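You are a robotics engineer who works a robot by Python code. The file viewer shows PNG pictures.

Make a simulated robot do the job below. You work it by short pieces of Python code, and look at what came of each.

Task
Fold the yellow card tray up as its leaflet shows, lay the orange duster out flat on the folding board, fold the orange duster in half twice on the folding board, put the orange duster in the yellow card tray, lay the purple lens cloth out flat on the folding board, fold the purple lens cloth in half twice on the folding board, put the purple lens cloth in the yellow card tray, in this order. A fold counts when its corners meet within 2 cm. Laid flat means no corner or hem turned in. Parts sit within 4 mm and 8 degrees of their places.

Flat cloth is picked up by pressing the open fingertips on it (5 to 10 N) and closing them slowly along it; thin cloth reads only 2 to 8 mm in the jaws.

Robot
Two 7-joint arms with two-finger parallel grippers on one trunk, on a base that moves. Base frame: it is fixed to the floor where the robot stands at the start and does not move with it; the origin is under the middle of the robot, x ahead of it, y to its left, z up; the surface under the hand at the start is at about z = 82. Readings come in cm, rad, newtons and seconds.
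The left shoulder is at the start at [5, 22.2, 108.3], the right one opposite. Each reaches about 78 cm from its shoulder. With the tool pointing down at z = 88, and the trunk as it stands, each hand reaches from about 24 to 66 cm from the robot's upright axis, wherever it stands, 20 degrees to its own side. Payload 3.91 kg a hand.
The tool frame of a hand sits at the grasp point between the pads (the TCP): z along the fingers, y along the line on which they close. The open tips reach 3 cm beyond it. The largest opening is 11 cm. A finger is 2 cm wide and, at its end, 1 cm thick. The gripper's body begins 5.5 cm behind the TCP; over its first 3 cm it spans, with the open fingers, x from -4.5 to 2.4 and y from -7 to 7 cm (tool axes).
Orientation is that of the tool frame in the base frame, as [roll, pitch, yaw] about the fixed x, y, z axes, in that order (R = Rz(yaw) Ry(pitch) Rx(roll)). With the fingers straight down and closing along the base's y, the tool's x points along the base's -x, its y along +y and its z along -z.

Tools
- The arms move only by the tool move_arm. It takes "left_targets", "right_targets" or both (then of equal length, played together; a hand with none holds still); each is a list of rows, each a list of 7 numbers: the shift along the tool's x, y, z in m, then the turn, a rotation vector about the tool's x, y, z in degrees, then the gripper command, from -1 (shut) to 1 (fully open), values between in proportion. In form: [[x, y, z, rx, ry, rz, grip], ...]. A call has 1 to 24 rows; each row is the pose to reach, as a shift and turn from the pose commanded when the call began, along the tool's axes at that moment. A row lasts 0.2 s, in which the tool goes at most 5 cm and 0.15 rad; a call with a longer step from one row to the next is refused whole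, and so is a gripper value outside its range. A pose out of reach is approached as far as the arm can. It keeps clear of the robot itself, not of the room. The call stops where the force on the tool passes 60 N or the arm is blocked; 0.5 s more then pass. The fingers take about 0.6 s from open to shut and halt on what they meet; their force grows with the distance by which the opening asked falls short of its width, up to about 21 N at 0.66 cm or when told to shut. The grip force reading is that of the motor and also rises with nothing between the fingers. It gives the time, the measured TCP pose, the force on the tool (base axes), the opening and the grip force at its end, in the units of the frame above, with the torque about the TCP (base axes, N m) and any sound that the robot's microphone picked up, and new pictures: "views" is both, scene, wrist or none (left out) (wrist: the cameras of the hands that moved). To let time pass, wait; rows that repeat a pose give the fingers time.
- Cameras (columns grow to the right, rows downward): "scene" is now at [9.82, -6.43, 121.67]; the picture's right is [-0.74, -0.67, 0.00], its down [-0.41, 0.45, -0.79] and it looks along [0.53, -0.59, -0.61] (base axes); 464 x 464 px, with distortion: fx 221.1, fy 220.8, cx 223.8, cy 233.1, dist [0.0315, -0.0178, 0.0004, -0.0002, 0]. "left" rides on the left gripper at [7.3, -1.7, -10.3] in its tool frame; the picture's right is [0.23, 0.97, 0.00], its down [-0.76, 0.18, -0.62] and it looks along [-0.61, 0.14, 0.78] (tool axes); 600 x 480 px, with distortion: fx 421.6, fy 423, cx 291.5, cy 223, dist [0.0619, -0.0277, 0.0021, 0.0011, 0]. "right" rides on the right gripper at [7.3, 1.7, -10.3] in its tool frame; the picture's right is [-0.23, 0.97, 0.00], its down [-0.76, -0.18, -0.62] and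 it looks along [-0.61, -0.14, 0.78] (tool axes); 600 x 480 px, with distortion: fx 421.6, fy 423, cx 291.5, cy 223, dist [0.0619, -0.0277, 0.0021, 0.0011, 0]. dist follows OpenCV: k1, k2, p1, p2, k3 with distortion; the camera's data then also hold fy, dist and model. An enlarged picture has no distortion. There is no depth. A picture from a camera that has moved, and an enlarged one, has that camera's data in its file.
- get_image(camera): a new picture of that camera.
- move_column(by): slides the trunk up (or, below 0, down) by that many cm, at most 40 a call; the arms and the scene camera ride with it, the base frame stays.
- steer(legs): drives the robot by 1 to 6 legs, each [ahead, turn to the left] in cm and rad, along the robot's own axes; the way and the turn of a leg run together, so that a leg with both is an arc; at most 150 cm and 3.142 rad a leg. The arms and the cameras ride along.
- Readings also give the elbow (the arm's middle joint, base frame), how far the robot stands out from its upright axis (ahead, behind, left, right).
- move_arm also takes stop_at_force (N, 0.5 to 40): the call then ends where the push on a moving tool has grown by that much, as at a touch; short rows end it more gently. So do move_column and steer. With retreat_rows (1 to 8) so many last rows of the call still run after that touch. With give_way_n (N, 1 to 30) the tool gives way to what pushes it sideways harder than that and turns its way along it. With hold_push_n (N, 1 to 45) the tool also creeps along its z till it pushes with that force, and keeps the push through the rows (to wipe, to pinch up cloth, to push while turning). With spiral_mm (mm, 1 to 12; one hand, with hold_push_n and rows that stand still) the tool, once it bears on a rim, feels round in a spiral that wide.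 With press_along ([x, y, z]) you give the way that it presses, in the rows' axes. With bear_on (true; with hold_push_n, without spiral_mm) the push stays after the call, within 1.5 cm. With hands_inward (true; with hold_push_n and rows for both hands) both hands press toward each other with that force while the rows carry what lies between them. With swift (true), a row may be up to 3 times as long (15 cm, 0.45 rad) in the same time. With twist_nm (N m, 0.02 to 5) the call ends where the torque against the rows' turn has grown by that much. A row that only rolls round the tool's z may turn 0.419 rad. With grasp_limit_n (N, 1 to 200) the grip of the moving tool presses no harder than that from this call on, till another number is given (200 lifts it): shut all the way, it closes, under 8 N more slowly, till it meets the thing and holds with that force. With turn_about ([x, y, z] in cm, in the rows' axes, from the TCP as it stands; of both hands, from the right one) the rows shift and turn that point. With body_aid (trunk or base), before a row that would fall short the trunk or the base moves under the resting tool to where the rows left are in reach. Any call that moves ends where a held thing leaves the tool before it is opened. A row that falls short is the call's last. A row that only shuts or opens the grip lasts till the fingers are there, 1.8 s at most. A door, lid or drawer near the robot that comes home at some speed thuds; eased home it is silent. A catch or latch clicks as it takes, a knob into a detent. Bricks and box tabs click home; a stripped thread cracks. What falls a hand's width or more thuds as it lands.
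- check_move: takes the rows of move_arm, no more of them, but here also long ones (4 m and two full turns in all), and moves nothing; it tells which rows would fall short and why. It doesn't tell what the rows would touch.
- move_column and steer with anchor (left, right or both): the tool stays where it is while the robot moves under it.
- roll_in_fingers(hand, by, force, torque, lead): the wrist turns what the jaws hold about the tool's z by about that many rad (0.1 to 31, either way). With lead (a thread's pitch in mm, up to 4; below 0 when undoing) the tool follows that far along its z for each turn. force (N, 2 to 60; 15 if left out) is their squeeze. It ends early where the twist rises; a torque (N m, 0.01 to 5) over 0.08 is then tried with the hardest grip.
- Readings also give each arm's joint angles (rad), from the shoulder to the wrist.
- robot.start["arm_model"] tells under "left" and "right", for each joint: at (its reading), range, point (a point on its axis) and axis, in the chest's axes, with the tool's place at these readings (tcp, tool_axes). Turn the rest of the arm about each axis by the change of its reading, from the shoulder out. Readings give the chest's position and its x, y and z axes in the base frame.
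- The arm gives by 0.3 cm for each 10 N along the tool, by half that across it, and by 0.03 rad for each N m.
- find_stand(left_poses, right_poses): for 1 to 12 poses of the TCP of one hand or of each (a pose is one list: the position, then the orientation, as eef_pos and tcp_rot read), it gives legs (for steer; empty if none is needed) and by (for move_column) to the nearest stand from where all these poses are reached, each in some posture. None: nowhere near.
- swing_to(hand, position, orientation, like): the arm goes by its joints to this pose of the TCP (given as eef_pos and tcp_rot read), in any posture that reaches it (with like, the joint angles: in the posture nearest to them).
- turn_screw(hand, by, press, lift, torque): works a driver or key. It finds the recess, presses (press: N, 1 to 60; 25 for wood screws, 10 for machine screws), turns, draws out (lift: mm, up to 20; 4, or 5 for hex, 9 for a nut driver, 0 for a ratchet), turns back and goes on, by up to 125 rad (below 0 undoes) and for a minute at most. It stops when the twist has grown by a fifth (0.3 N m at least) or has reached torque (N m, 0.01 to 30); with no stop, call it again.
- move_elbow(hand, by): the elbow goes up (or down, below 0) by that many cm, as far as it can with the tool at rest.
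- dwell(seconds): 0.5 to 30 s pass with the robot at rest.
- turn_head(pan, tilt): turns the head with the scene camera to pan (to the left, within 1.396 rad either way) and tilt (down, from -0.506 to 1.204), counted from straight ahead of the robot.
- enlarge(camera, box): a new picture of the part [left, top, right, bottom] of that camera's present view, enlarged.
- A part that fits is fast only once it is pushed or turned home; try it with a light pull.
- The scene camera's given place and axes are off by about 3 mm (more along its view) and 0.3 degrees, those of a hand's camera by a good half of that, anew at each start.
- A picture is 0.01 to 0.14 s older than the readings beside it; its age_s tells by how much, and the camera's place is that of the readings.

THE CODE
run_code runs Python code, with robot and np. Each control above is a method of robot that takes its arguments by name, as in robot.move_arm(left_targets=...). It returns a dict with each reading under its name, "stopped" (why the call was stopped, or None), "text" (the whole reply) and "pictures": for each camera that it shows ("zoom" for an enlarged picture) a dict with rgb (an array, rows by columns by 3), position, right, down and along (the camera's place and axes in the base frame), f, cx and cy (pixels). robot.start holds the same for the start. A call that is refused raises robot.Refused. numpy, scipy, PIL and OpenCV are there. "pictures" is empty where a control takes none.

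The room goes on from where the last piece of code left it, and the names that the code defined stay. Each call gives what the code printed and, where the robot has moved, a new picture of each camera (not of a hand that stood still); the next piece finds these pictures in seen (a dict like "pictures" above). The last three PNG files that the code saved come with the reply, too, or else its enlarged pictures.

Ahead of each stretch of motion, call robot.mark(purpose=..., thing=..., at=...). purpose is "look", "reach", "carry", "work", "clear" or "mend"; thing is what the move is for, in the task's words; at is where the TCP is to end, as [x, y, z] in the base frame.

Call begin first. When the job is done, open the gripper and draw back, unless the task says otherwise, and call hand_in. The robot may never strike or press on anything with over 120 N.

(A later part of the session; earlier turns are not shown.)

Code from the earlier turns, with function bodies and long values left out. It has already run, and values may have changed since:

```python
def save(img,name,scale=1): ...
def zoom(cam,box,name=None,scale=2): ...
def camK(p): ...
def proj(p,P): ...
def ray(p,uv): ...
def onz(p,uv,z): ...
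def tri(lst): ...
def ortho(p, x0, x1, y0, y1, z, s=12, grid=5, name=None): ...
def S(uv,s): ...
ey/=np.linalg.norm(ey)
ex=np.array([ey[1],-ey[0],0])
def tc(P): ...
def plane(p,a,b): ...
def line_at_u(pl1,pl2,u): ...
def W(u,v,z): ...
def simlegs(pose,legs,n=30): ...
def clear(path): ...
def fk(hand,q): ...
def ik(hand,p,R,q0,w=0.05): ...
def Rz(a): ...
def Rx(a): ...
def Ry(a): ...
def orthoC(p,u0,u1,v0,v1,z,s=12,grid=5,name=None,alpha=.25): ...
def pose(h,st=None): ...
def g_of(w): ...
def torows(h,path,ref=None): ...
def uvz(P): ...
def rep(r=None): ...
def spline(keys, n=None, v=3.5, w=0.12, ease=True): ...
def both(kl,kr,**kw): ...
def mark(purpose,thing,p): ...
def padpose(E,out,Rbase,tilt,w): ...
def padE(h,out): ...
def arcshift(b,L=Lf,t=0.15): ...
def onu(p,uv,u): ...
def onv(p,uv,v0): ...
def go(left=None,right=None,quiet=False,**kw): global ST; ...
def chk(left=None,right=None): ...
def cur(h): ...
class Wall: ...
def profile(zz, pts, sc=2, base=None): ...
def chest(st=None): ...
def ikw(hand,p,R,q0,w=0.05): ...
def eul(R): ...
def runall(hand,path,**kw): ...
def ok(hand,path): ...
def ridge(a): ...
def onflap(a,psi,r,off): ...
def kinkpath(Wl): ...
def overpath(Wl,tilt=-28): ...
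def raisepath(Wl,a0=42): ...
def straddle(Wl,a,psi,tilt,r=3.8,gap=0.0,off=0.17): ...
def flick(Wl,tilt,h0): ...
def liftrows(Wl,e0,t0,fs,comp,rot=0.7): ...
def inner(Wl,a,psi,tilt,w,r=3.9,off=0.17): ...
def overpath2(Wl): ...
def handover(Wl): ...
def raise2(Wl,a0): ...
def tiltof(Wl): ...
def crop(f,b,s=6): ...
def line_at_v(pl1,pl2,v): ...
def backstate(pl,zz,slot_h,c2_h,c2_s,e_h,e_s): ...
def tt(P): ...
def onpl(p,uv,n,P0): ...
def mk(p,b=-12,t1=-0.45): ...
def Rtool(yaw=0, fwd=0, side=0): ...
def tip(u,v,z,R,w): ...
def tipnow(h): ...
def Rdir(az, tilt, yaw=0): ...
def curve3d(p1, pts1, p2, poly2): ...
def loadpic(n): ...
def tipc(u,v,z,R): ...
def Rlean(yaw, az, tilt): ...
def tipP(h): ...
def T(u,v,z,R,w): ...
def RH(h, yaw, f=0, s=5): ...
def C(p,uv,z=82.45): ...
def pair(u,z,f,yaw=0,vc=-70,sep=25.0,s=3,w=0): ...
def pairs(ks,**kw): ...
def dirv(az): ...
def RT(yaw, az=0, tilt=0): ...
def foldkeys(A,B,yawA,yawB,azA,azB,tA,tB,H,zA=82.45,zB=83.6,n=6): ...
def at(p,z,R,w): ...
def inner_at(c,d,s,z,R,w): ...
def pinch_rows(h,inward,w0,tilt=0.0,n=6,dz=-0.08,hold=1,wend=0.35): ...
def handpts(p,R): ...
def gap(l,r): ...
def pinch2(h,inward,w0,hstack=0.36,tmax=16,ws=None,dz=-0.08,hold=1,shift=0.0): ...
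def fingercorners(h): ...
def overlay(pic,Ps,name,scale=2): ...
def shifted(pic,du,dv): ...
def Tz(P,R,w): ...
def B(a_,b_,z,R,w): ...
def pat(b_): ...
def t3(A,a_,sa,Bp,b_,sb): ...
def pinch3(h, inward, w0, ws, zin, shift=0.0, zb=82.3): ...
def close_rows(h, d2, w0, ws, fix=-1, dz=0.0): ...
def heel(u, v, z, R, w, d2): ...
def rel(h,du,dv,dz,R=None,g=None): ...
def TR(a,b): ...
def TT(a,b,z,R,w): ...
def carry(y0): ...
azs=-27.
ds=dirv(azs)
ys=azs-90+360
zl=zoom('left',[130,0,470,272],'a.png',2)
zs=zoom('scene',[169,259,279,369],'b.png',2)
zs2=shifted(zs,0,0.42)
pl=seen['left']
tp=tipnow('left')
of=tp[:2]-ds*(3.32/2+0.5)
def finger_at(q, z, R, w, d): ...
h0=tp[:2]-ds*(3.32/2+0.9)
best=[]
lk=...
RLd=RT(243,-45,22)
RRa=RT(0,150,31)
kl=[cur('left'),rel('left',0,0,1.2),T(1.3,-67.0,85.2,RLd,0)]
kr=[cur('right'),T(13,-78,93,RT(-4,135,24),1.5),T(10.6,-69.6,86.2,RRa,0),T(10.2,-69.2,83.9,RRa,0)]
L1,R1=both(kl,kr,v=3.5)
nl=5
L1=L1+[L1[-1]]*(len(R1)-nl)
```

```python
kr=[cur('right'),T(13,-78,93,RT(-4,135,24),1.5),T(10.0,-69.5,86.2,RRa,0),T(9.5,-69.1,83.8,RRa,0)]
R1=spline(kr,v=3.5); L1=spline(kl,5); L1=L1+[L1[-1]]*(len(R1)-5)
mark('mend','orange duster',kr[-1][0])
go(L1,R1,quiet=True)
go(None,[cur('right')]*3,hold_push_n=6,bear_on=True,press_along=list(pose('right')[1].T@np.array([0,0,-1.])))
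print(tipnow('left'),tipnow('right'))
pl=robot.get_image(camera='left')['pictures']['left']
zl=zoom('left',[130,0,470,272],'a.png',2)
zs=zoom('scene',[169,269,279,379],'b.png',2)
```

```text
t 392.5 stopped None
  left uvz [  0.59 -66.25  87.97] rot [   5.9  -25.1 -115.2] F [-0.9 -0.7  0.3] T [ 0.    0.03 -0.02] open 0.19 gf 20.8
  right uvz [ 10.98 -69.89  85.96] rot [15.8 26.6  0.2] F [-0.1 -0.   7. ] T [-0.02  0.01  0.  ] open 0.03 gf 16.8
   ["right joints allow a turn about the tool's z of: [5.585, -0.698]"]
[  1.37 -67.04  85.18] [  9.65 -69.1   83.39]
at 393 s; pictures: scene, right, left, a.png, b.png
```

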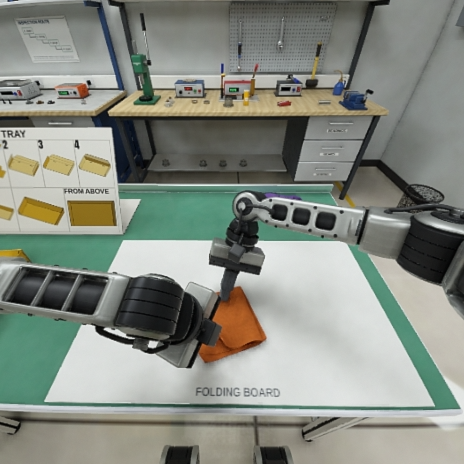

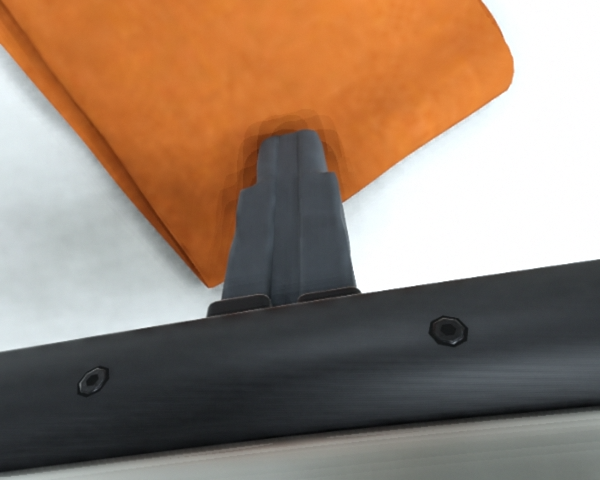

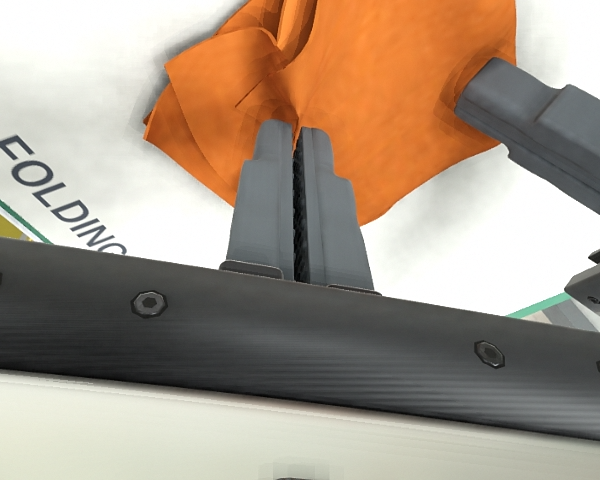

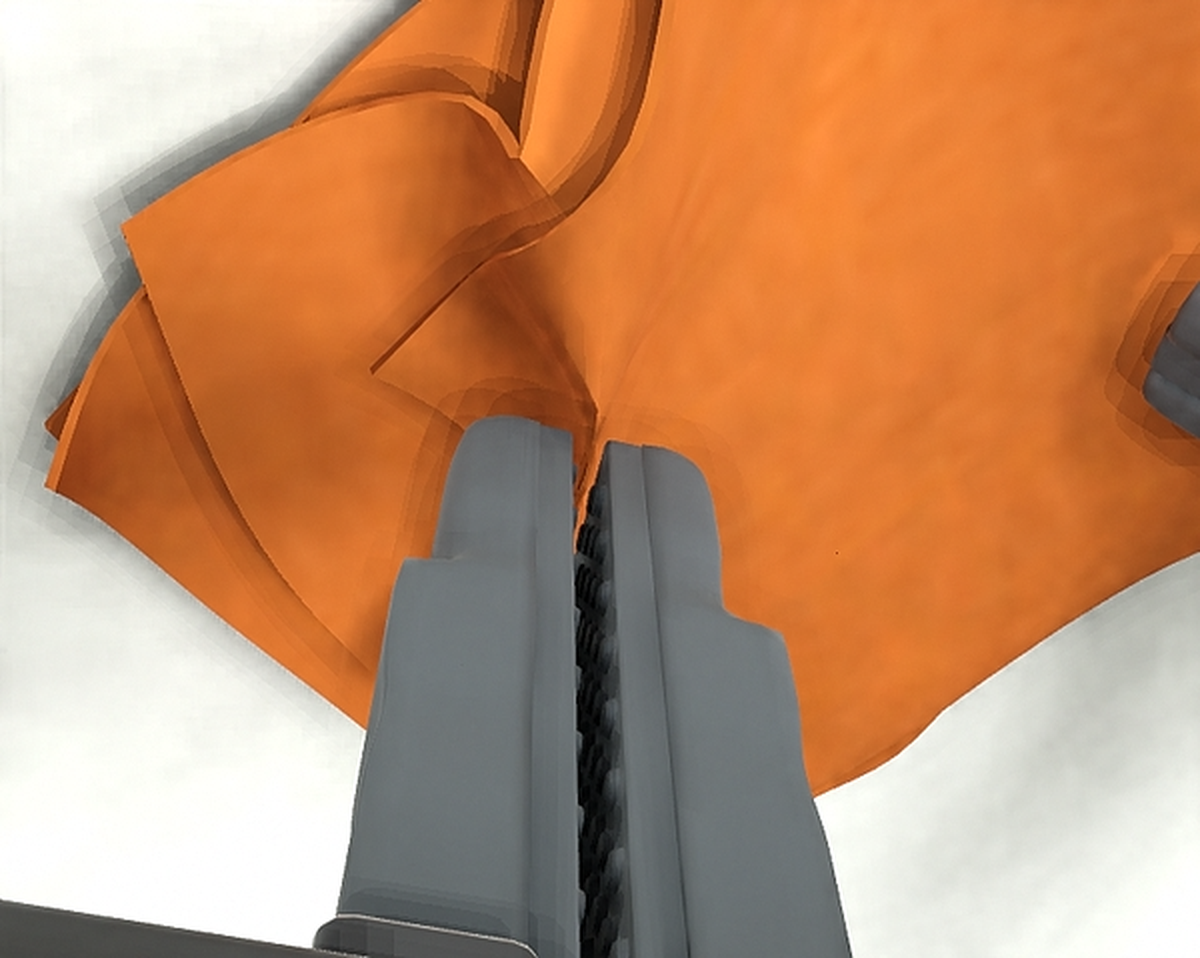

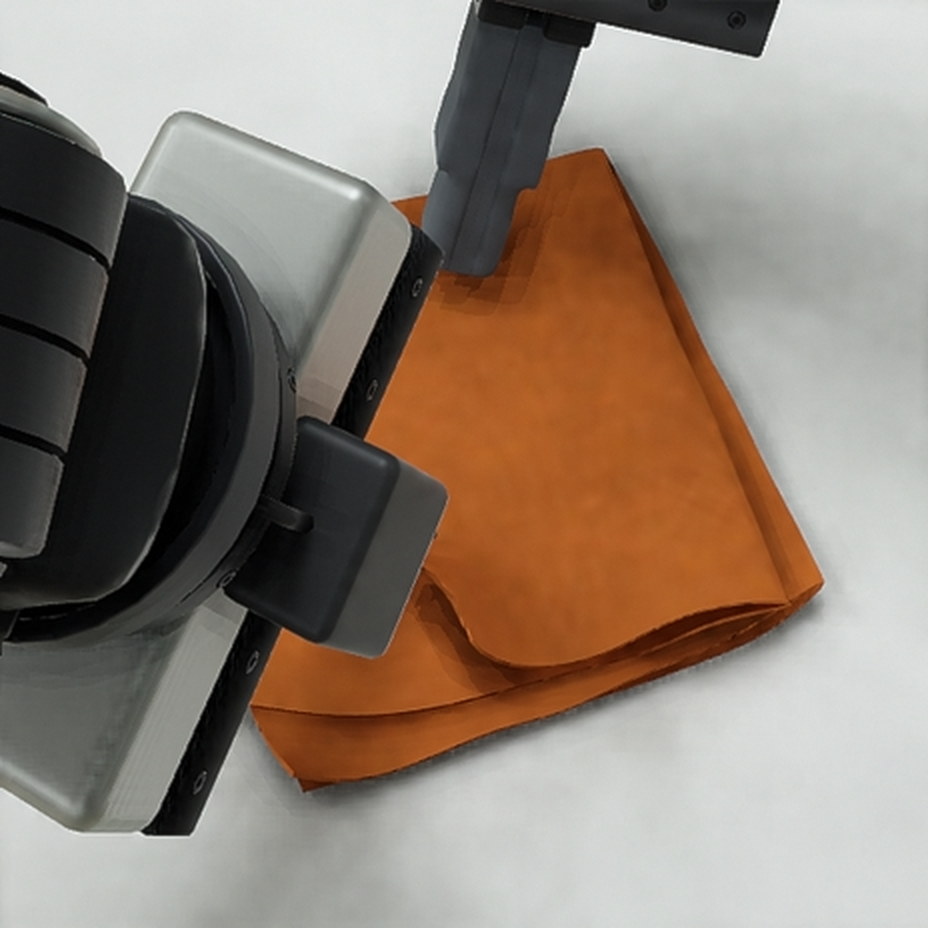

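```python
print('L1',[C(zl,(372/2,373/2),z).round(1).tolist() for z in (83.5,84,84.5)],'L2',[C(zl,(125/2,225/2),z).round(1).tolist() for z in (82.8,83.3)],'low',[C(zl,(47/2,430/2),z).round(1).tolist() for z in (82.6,83.1)])
kl=[cur('left'),T(-0.6,-67.3,84.2,RT(243,-40,20),0)]
kl=[(k[0],k[1],-1.) for k in kl]
mark('mend','orange duster',kl[-1][0])
go(spline(kl,v=0.6),None)
print(tipnow('left'))
pl=seen['left']
zl=zoom('left',[130,0,470,272],'a.png',2)
zs=zoom('scene',[169,269,279,379],'b.png',2)
```

```text
L1 [[0.1, -65.4, 83.5], [0.0, -65.1, 84.0], [0.0, -64.7, 84.5]] L2 [[-1.5, -63.5, 82.8], [-1.5, -63.3, 83.3]] low [[-3.2, -65.4, 82.6], [-3.1, -65.0, 83.1]]
t 394.4 stopped None
  left uvz [ -1.33 -66.81  86.87] rot [   7.3  -22.7 -115.4] F [0.6 0.6 0.3] T [-0.01  0.02  0.02] open 0.19 gf 21.0
  right uvz [ 10.98 -69.88  85.96] rot [15.7 26.7  0.3] F [-0.7 -1.7  5.8] T [-0.01  0.09 -0.01] open 0.03 gf 16.6
   ["left joints allow a turn about the tool's z of: [6.283, -0.698]"]
[ -0.55 -67.47  84.05]
at 394 s; pictures: scene, left, a.png, b.png
```

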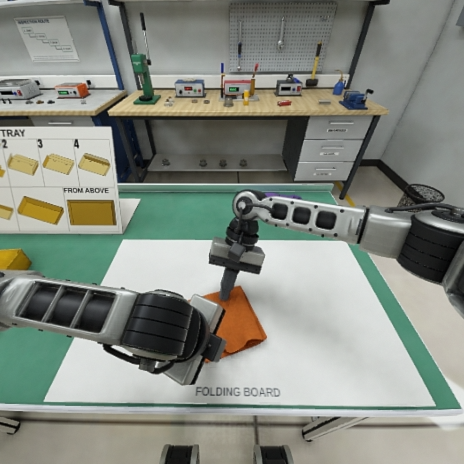

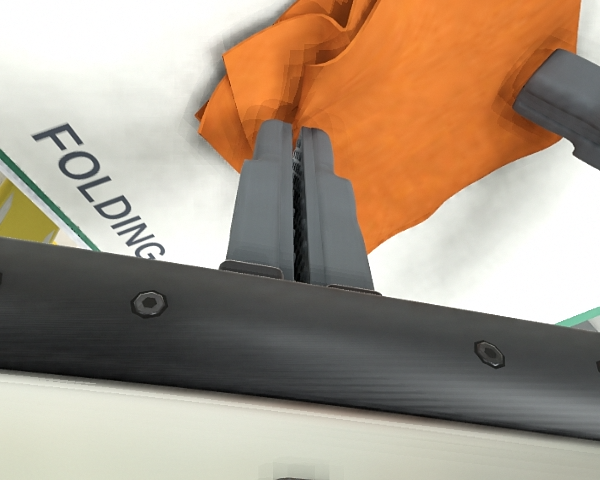

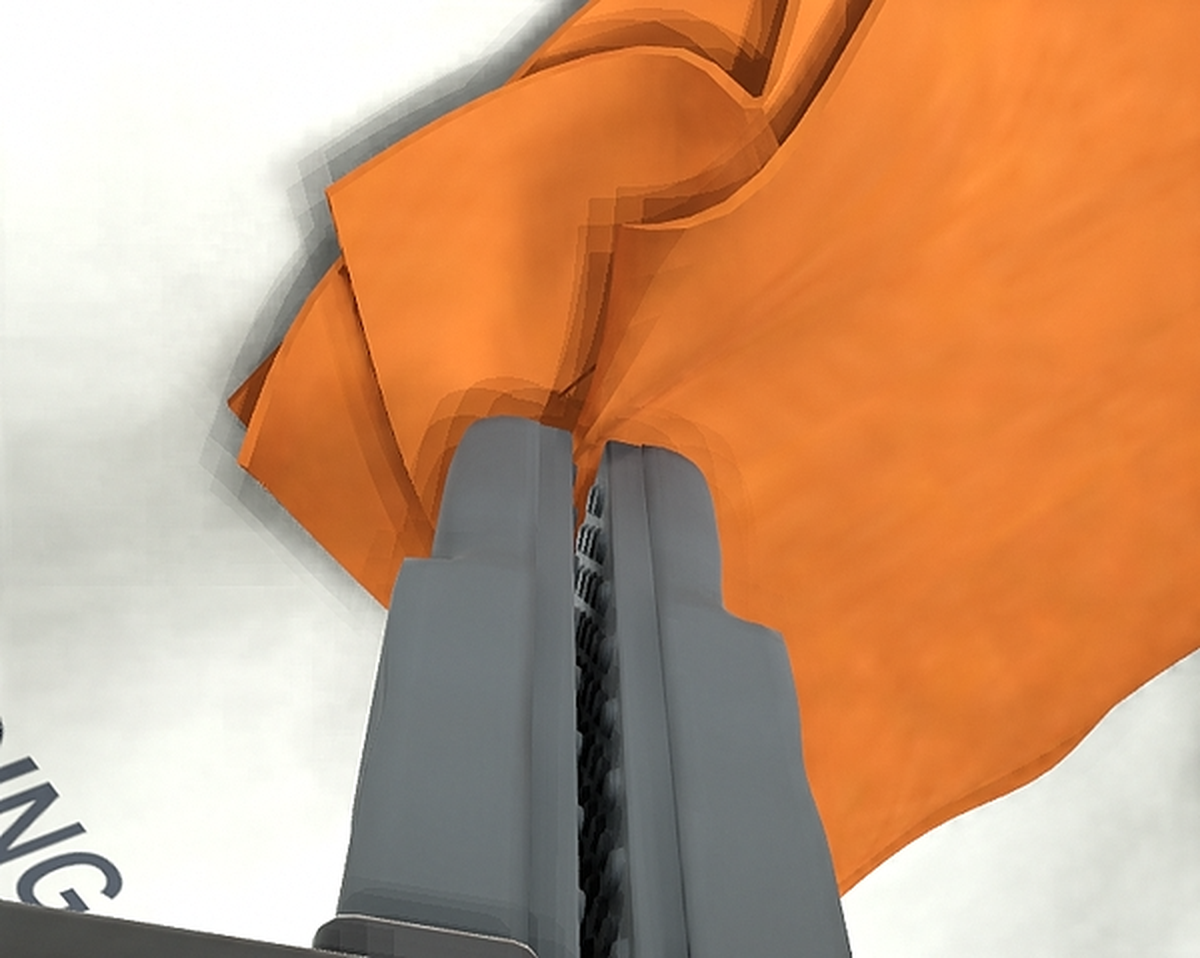

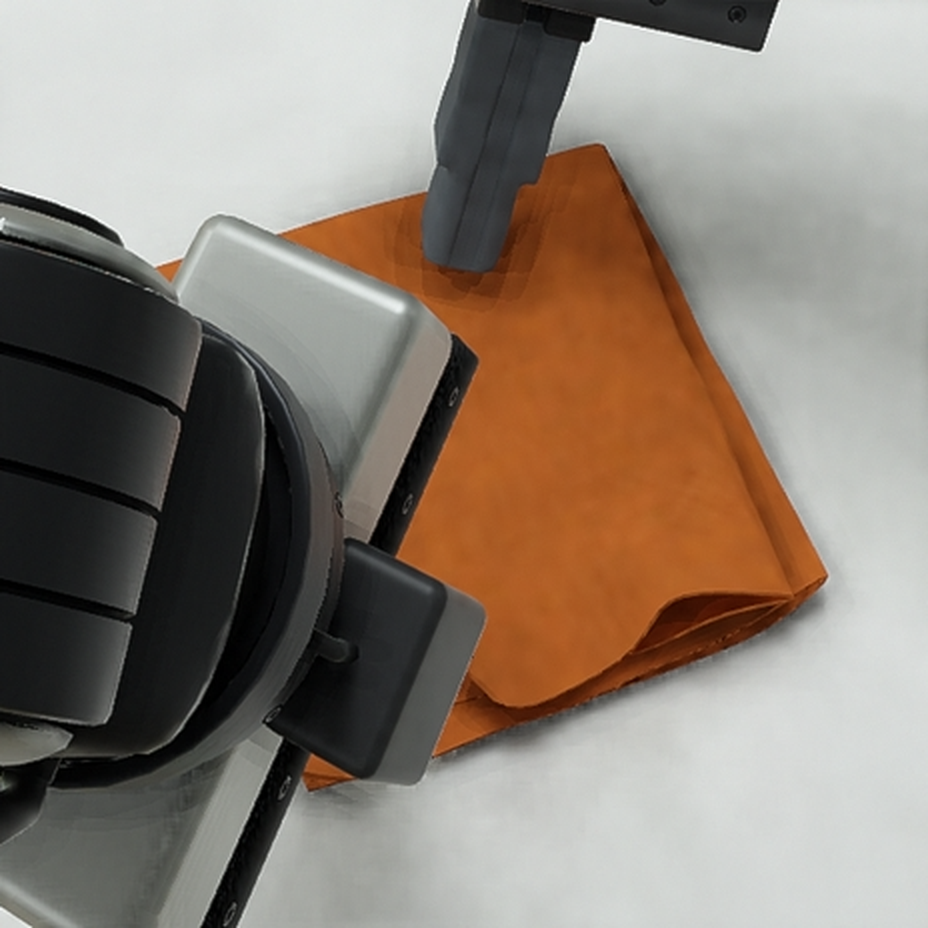

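```python
tg=T(-0.3,-66.6,86.6,RT(243,-60,10),0)
print(gap(tg,cur('right')))
kl=[cur('left'),tg]
kl=[(k[0],k[1],-1.) for k in kl]
mark('mend','orange duster',kl[-1][0])
if gap(tg,cur('right'))>1.5:
    go(spline(kl,v=1.0),None)
    print(tipnow('left'))
    pl=seen['left']
    zl=zoom('left',[130,0,470,272],'a.png',2)
    zs=zoom('scene',[169,269,279,379],'b.png',2)
```

```text
1.4381051684148696
at 394 s; pictures: none, as the robot has not moved
```

```python
tg=T(-0.4,-66.6,86.6,RT(243,-55,14),0)
print(gap(tg,cur('right')))
kl=[cur('left'),tg]
kl=[(k[0],k[1],-1.) for k in kl]
mark('mend','orange duster',kl[-1][0])
go(spline(kl,v=1.0),None)
print(tipnow('left'))
pl=seen['left']
zl=zoom('left',[130,0,470,272],'a.png',2)
zs=zoom('scene',[169,269,279,379],'b.png',2)
```

```text
2.2035623979613908
t 396.4 stopped None
  left uvz [ -0.77 -65.98  89.49] rot [   0.5  -16.6 -116.2] F [ 1.4 -0.1 -0.4] T [-0.04 -0.07  0.01] open 0.19 gf 20.9
  right uvz [ 10.96 -69.86  85.96] rot [15.8 26.6  0.3] F [-1.3  0.1  6.3] T [-0.01  0.08  0.02] open 0.03 gf 16.0
   ["left joints allow a turn about the tool's z of: [6.283, -0.524]"]
[ -0.38 -66.59  86.58]
at 396 s; pictures: scene, left, a.png, b.png
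```

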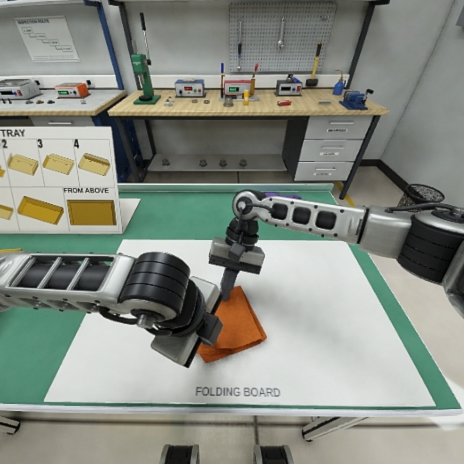

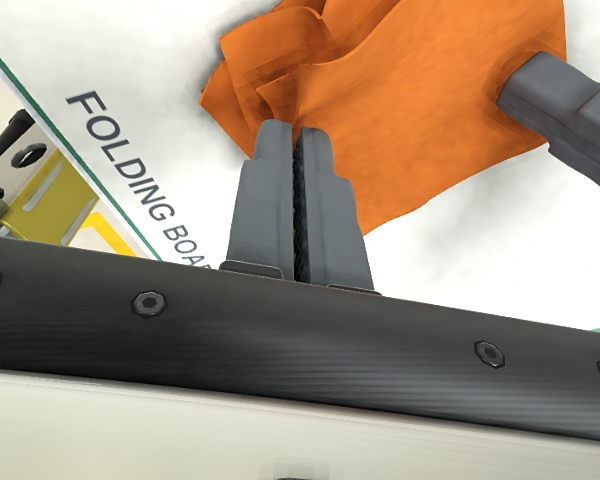

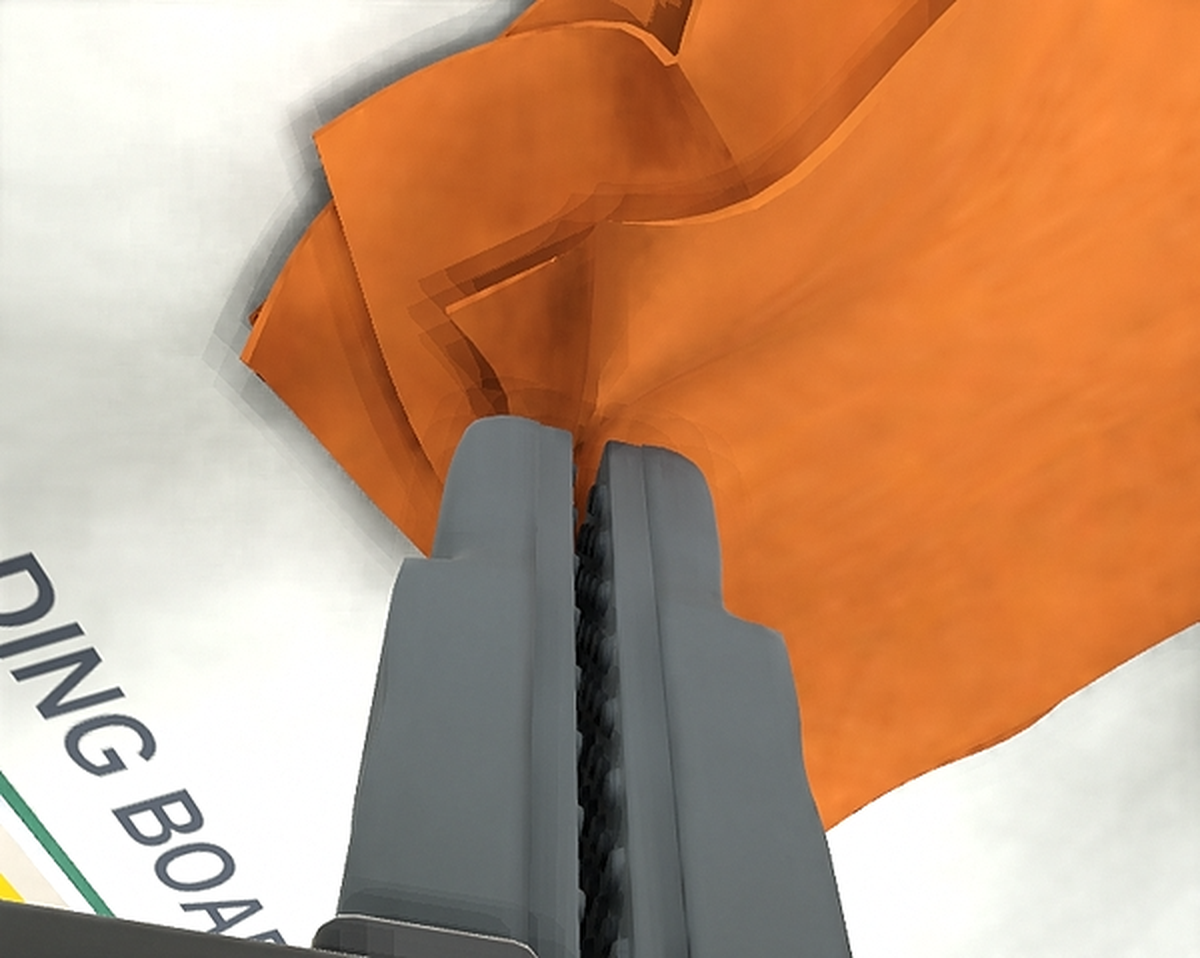

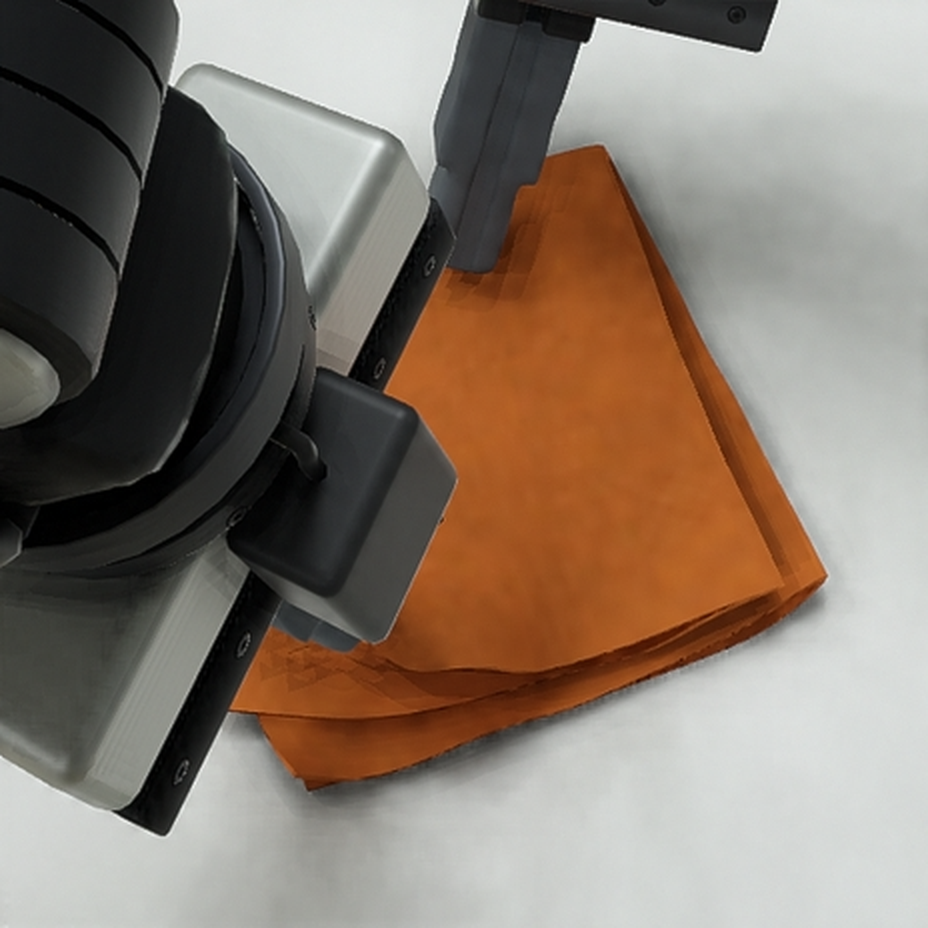

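```python
RLs=RT(243,-38,20)
kl=[cur('left'),T(-0.6,-66.8,85.3,RT(243,-50,14),0),T(0.3,-67.1,84.3,RT(243,-42,18),0),T(0.75,-67.2,83.55,RLs,0)]
kl=[(k[0],k[1],-1.) for k in kl]
print([round(gap(k,cur('right')),1) for k in kl])
go(spline(kl,v=0.9),None)
print(tipnow('left'))
pl=seen['left']
zl=zoom('left',[130,0,470,272],'a.png',2)
```

```text
[np.float64(2.2), np.float64(2.6), np.float64(2.8), np.float64(3.1)]
t 398.1 stopped None
  left uvz [-4.000e-02 -6.653e+01  8.638e+01] rot [   8.   -22.4 -115.7] F [-0.6  1.   1.3] T [0.03 0.01 0.02] open 0.19 gf 20.8
  right uvz [ 10.97 -69.87  85.96] rot [15.8 26.6  0.1] F [-0.1 -0.9  6.3] T [-0.    0.06  0.01] open 0.03 gf 16.6
   ["left joints allow a turn about the tool's z of: [6.283, -0.873]"]
[  0.75 -67.17  83.56]
at 398 s; pictures: scene, left, a.png
```

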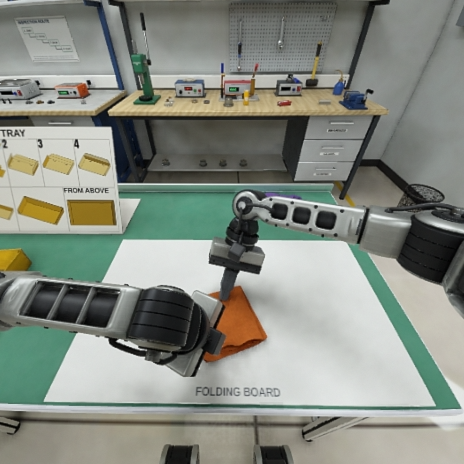

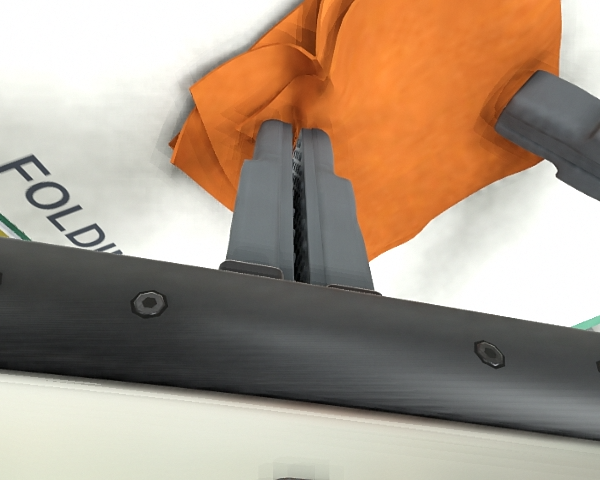

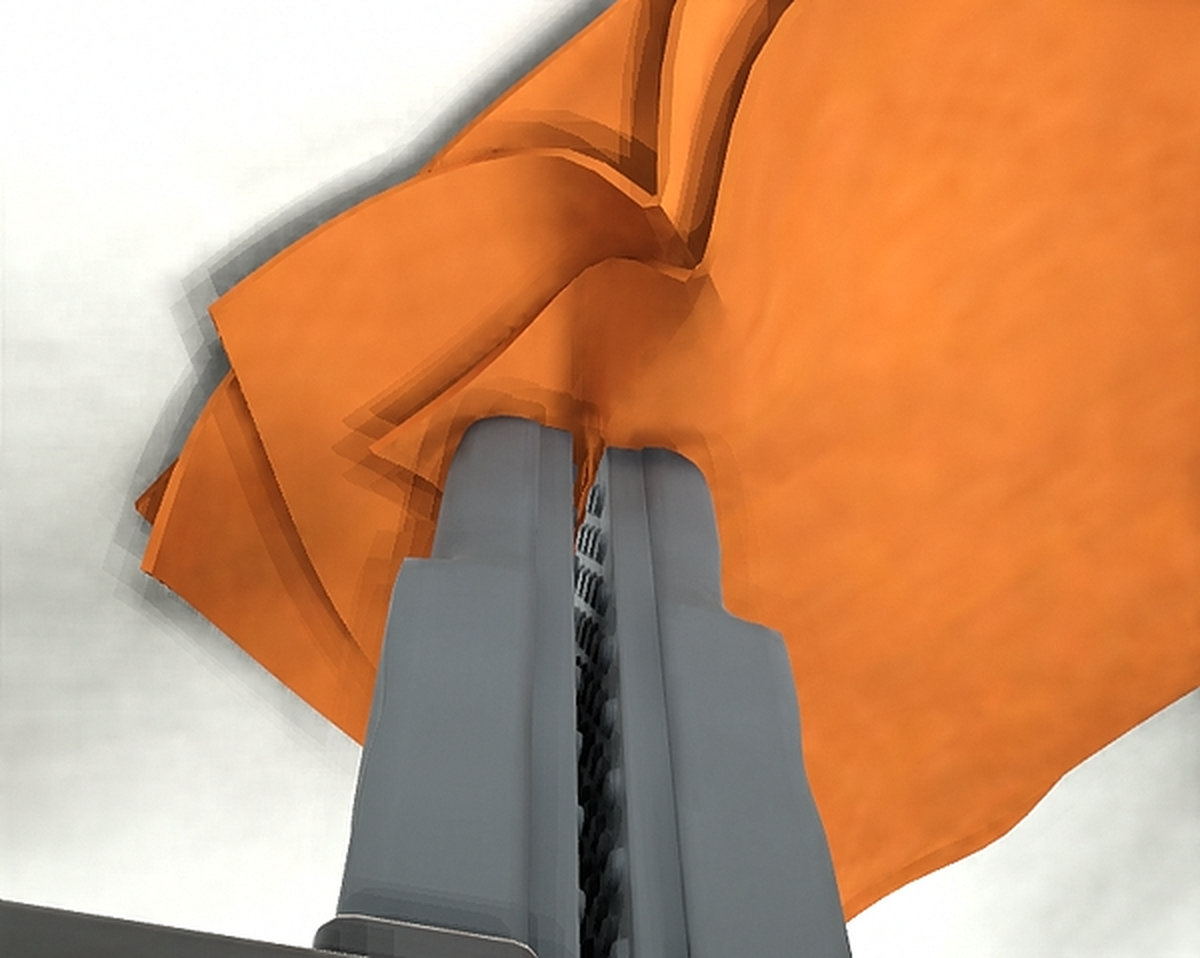

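```python
dn=list(pose('left')[1].T@np.array([0,0,-1.]))
go([cur('left')]*2,None,hold_push_n=3,press_along=dn,quiet=True)
p,R=pose('left'); yv=R[:,1]*np.sign(R[:,1]@(ds[0]*ex+ds[1]*ey))
dd=dirv(190); d3=dd[0]*ex+dd[1]*ey; d3[2]=0
rows=[]
for i,(s,w) in enumerate([(0.3,0.7),(0.7,1.2),(1.2,1.2),(1.7,1.2),(2.1,1.2),(2.4,1.2)]):
    rows.append((p+d3*s+yv*(w-0.2)/2+np.array([0,0,-0.07]),R,g_of(w)))
go(rows,None,hold_push_n=3,press_along=dn)
print(tipnow('left'))
pl=seen['left']
zl=zoom('left',[130,0,470,272],'a.png',2)
zs=zoom('scene',[169,269,279,379],'b.png',2)
```

```text
t 400.3 stopped None
  left uvz [ -2.06 -67.28  86.26] rot [   8.1  -22.4 -115.4] F [1.3 1.  1.5] T [ 0.01 -0.03  0.  ] open 1.17 gf 0.1
  right uvz [ 10.96 -69.86  85.96] rot [15.8 26.6  0.3] F [-0.9 -1.2  6.3] T [-0.04  0.06  0.03] open 0.03 gf 16.4
   ["left joints allow a turn about the tool's z of: [6.283, -0.698]"]
[ -1.26 -67.91  83.44]
at 400 s; pictures: scene, left, a.png, b.png
```

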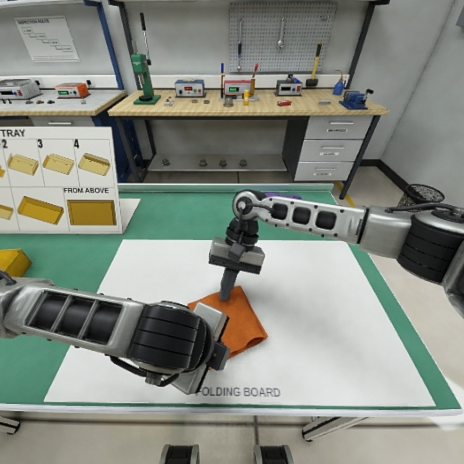

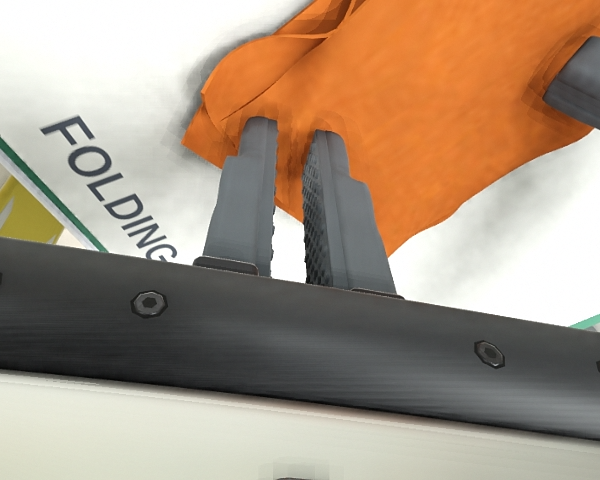

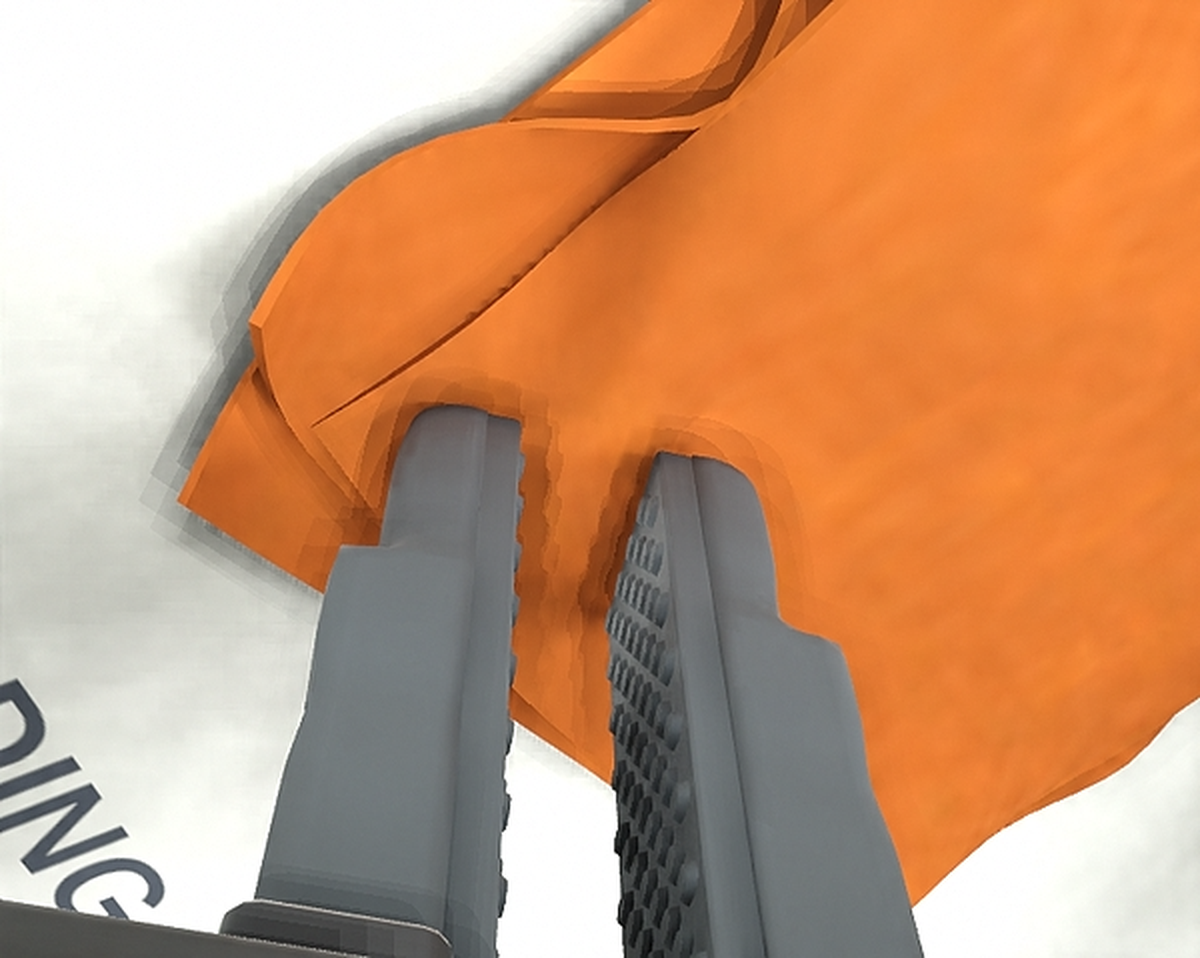

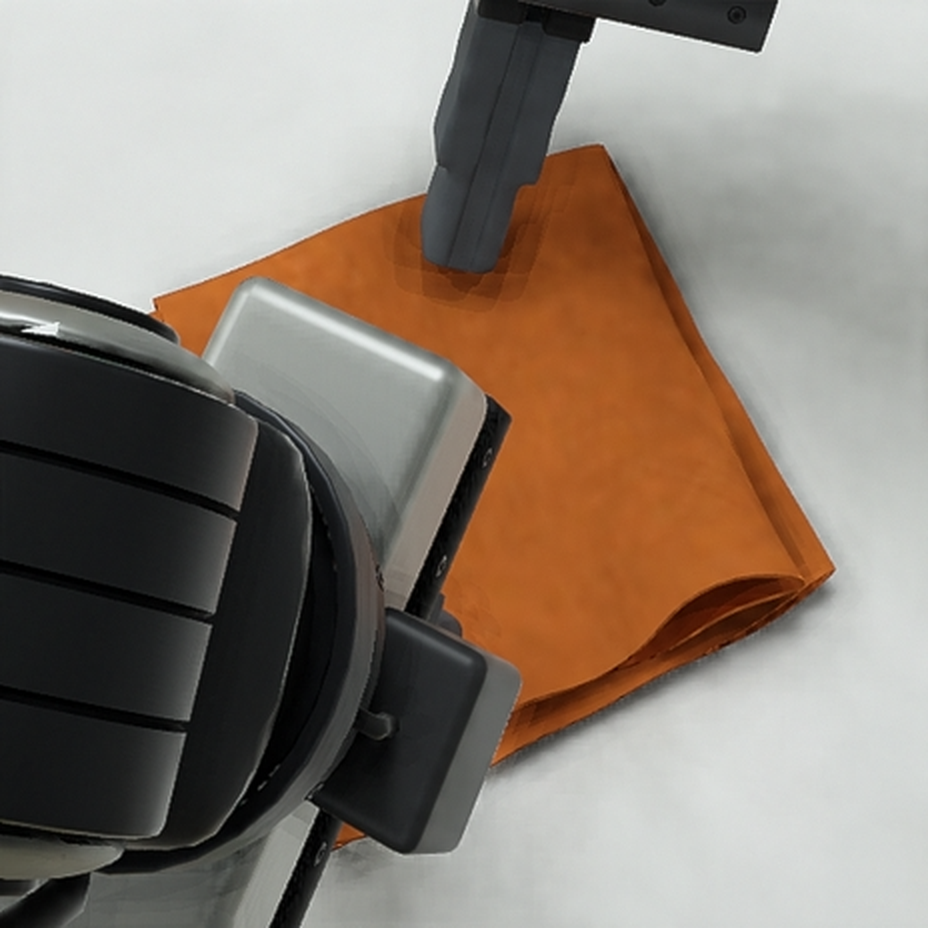

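```python
for n,q in [('L1',(313,427)),('L2',(252,322)),('low',(180,498))]:
    print(n,[C(zl,(q[0]/2,q[1]/2),z).round(1).tolist() for z in (82.6,83.0,83.5,84)])
```

```text
L1 [[-3.2, -66.3, 82.6], [-3.2, -66.0, 83.0], [-3.2, -65.7, 83.5], [-3.1, -65.3, 84.0]]
L2 [[-3.3, -65.0, 82.6], [-3.3, -64.8, 83.0], [-3.3, -64.5, 83.5], [-3.3, -64.2, 84.0]]
low [[-4.6, -66.5, 82.6], [-4.6, -66.2, 83.0], [-4.5, -65.9, 83.5], [-4.4, -65.5, 84.0]]
at 400 s; pictures: none, as the robot has not moved
```

```python
kl=[cur('left'),rel('left',-0.1,0,1.6),T(-2.0,-66.6,87.6,RT(247,-40,12),5.0)]
print([round(gap(k,cur('right')),1) for k in kl]); r=chk(kl[1:],None)
mark('clear','orange duster',kl[-1][0])
go(spline(kl,v=1.8),None)
pl=seen['left']
zl=zoom('left',[130,0,470,272],'a.png',2)
zs=zoom('scene',[169,269,279,379],'b.png',2)
```

```text
[np.float64(4.5), np.float64(4.1), np.float64(3.3)]
every row is in reach
t 401.8 stopped None
  left uvz [ -2.42 -66.24  90.47] rot [   4.   -13.2 -112.2] F [ 0.6 -0.3 -0.9] T [ 0.01 -0.01  0.02] open 5.05 gf 0.0
  right uvz [ 10.97 -69.86  85.96] rot [15.7 26.5  0.3] F [-0.2 -1.   6. ] T [-0.06  0.06  0.  ] open 0.03 gf 16.6
   ["left joints allow a turn about the tool's z of: [6.283, -0.175]"]
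at 402 s; pictures: scene, left, a.png, b.png
```

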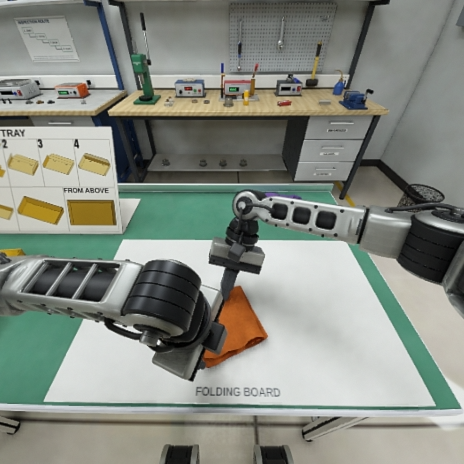

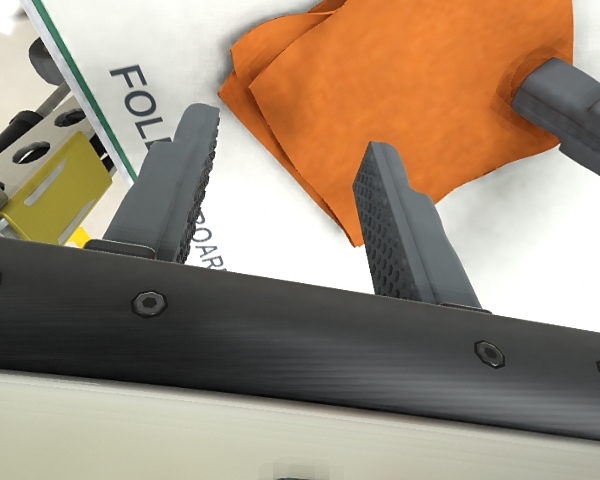

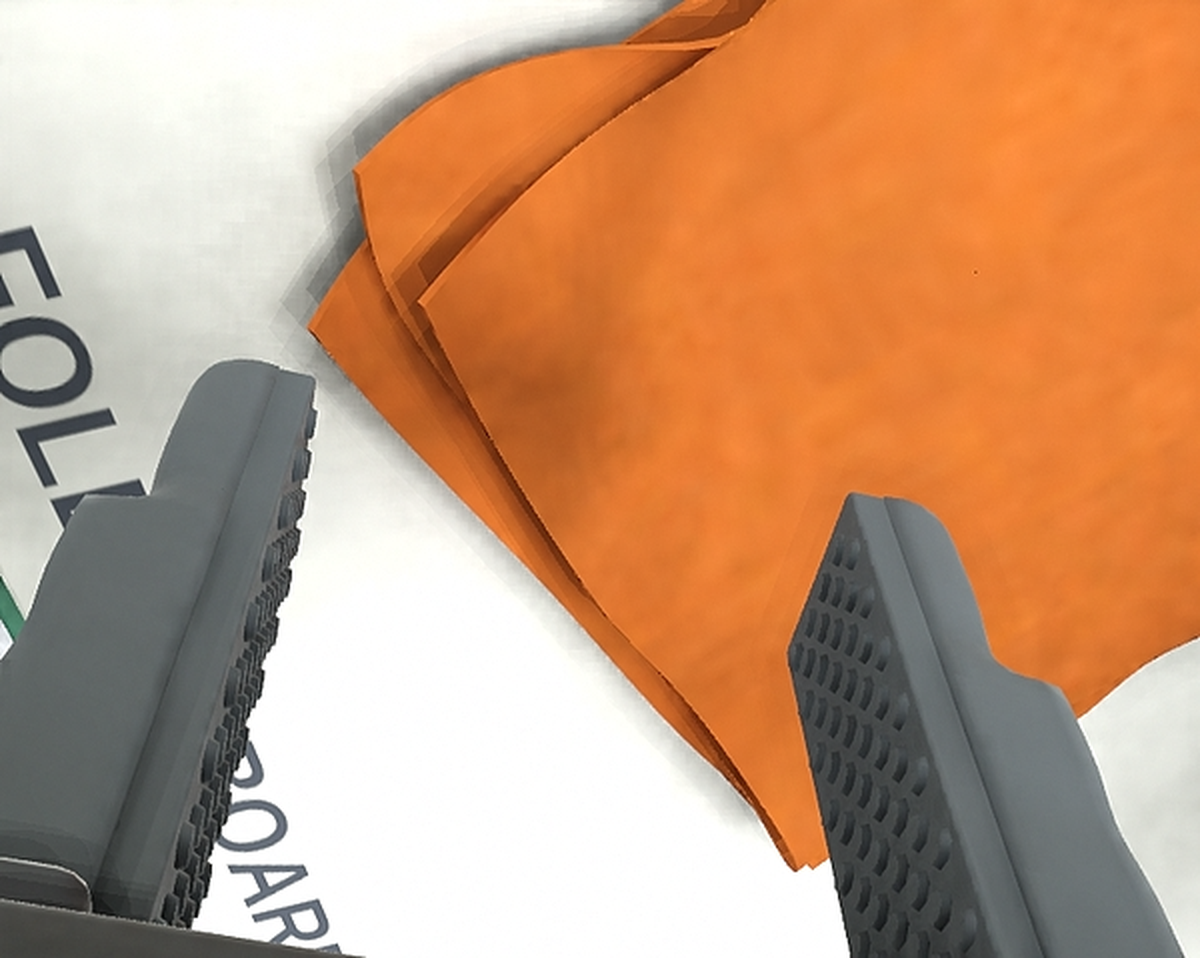

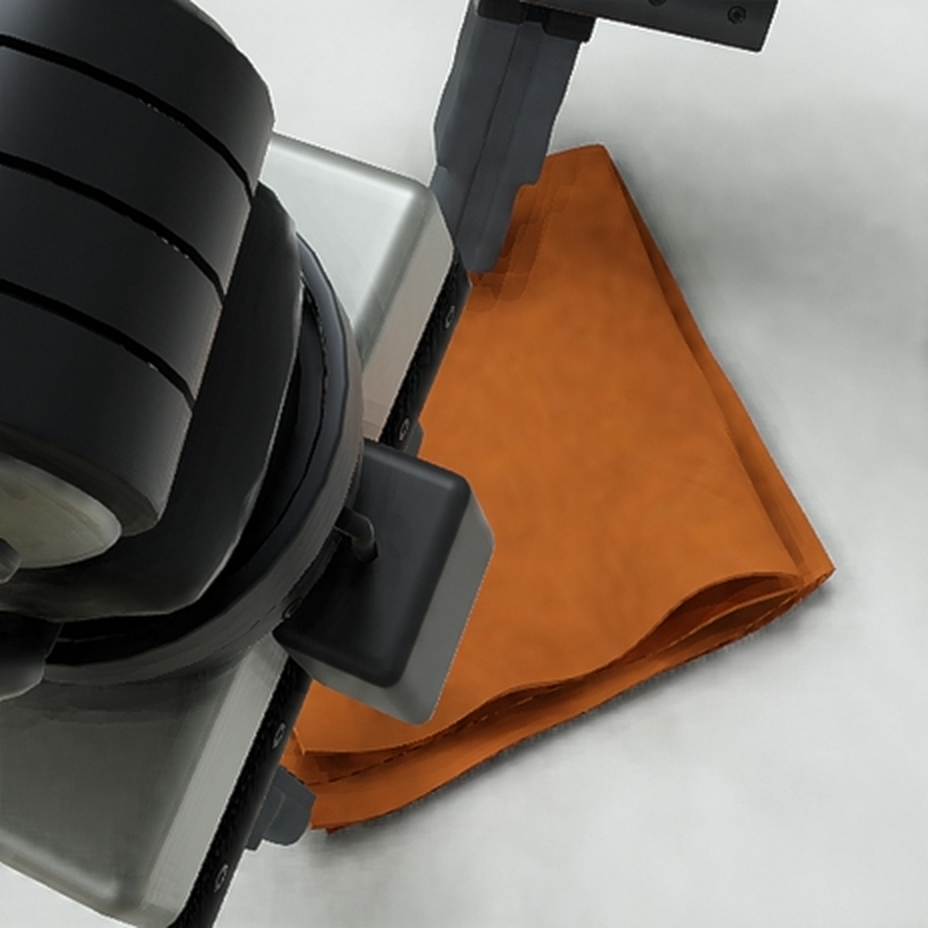

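```python
zs3=shifted(zoom('scene',[193,350,223,380],'a.png',2),0,0.42)
zl2=zoom('left',[200,25,290,97],'b.png',2)
zs2=shifted(zs,0,0.42)
print('L1',t3(zl,(419,301),2,zs2,(300,753),2))
print('low',t3(zl,(310,329),2,zs2,(312,828),2),t3(zl,(310,329),2,zs2,(327,834),2))
print('L2',[C(zl,(356/2,173/2),z).round(1).tolist() for z in (82.6,83.0,83.5,84)])
```

```text
L1 (array([ -2.91, -65.84,  83.57]), 0.12)
low (array([ -4.25, -66.15,  83.05]), 0.13) (array([ -4.26, -66.42,  82.56]), 0.17)
L2 [[-3.4, -64.6, 82.6], [-3.4, -64.4, 83.0], [-3.3, -64.2, 83.5], [-3.3, -64.0, 84.0]]
at 402 s; pictures: a.png, b.png
```

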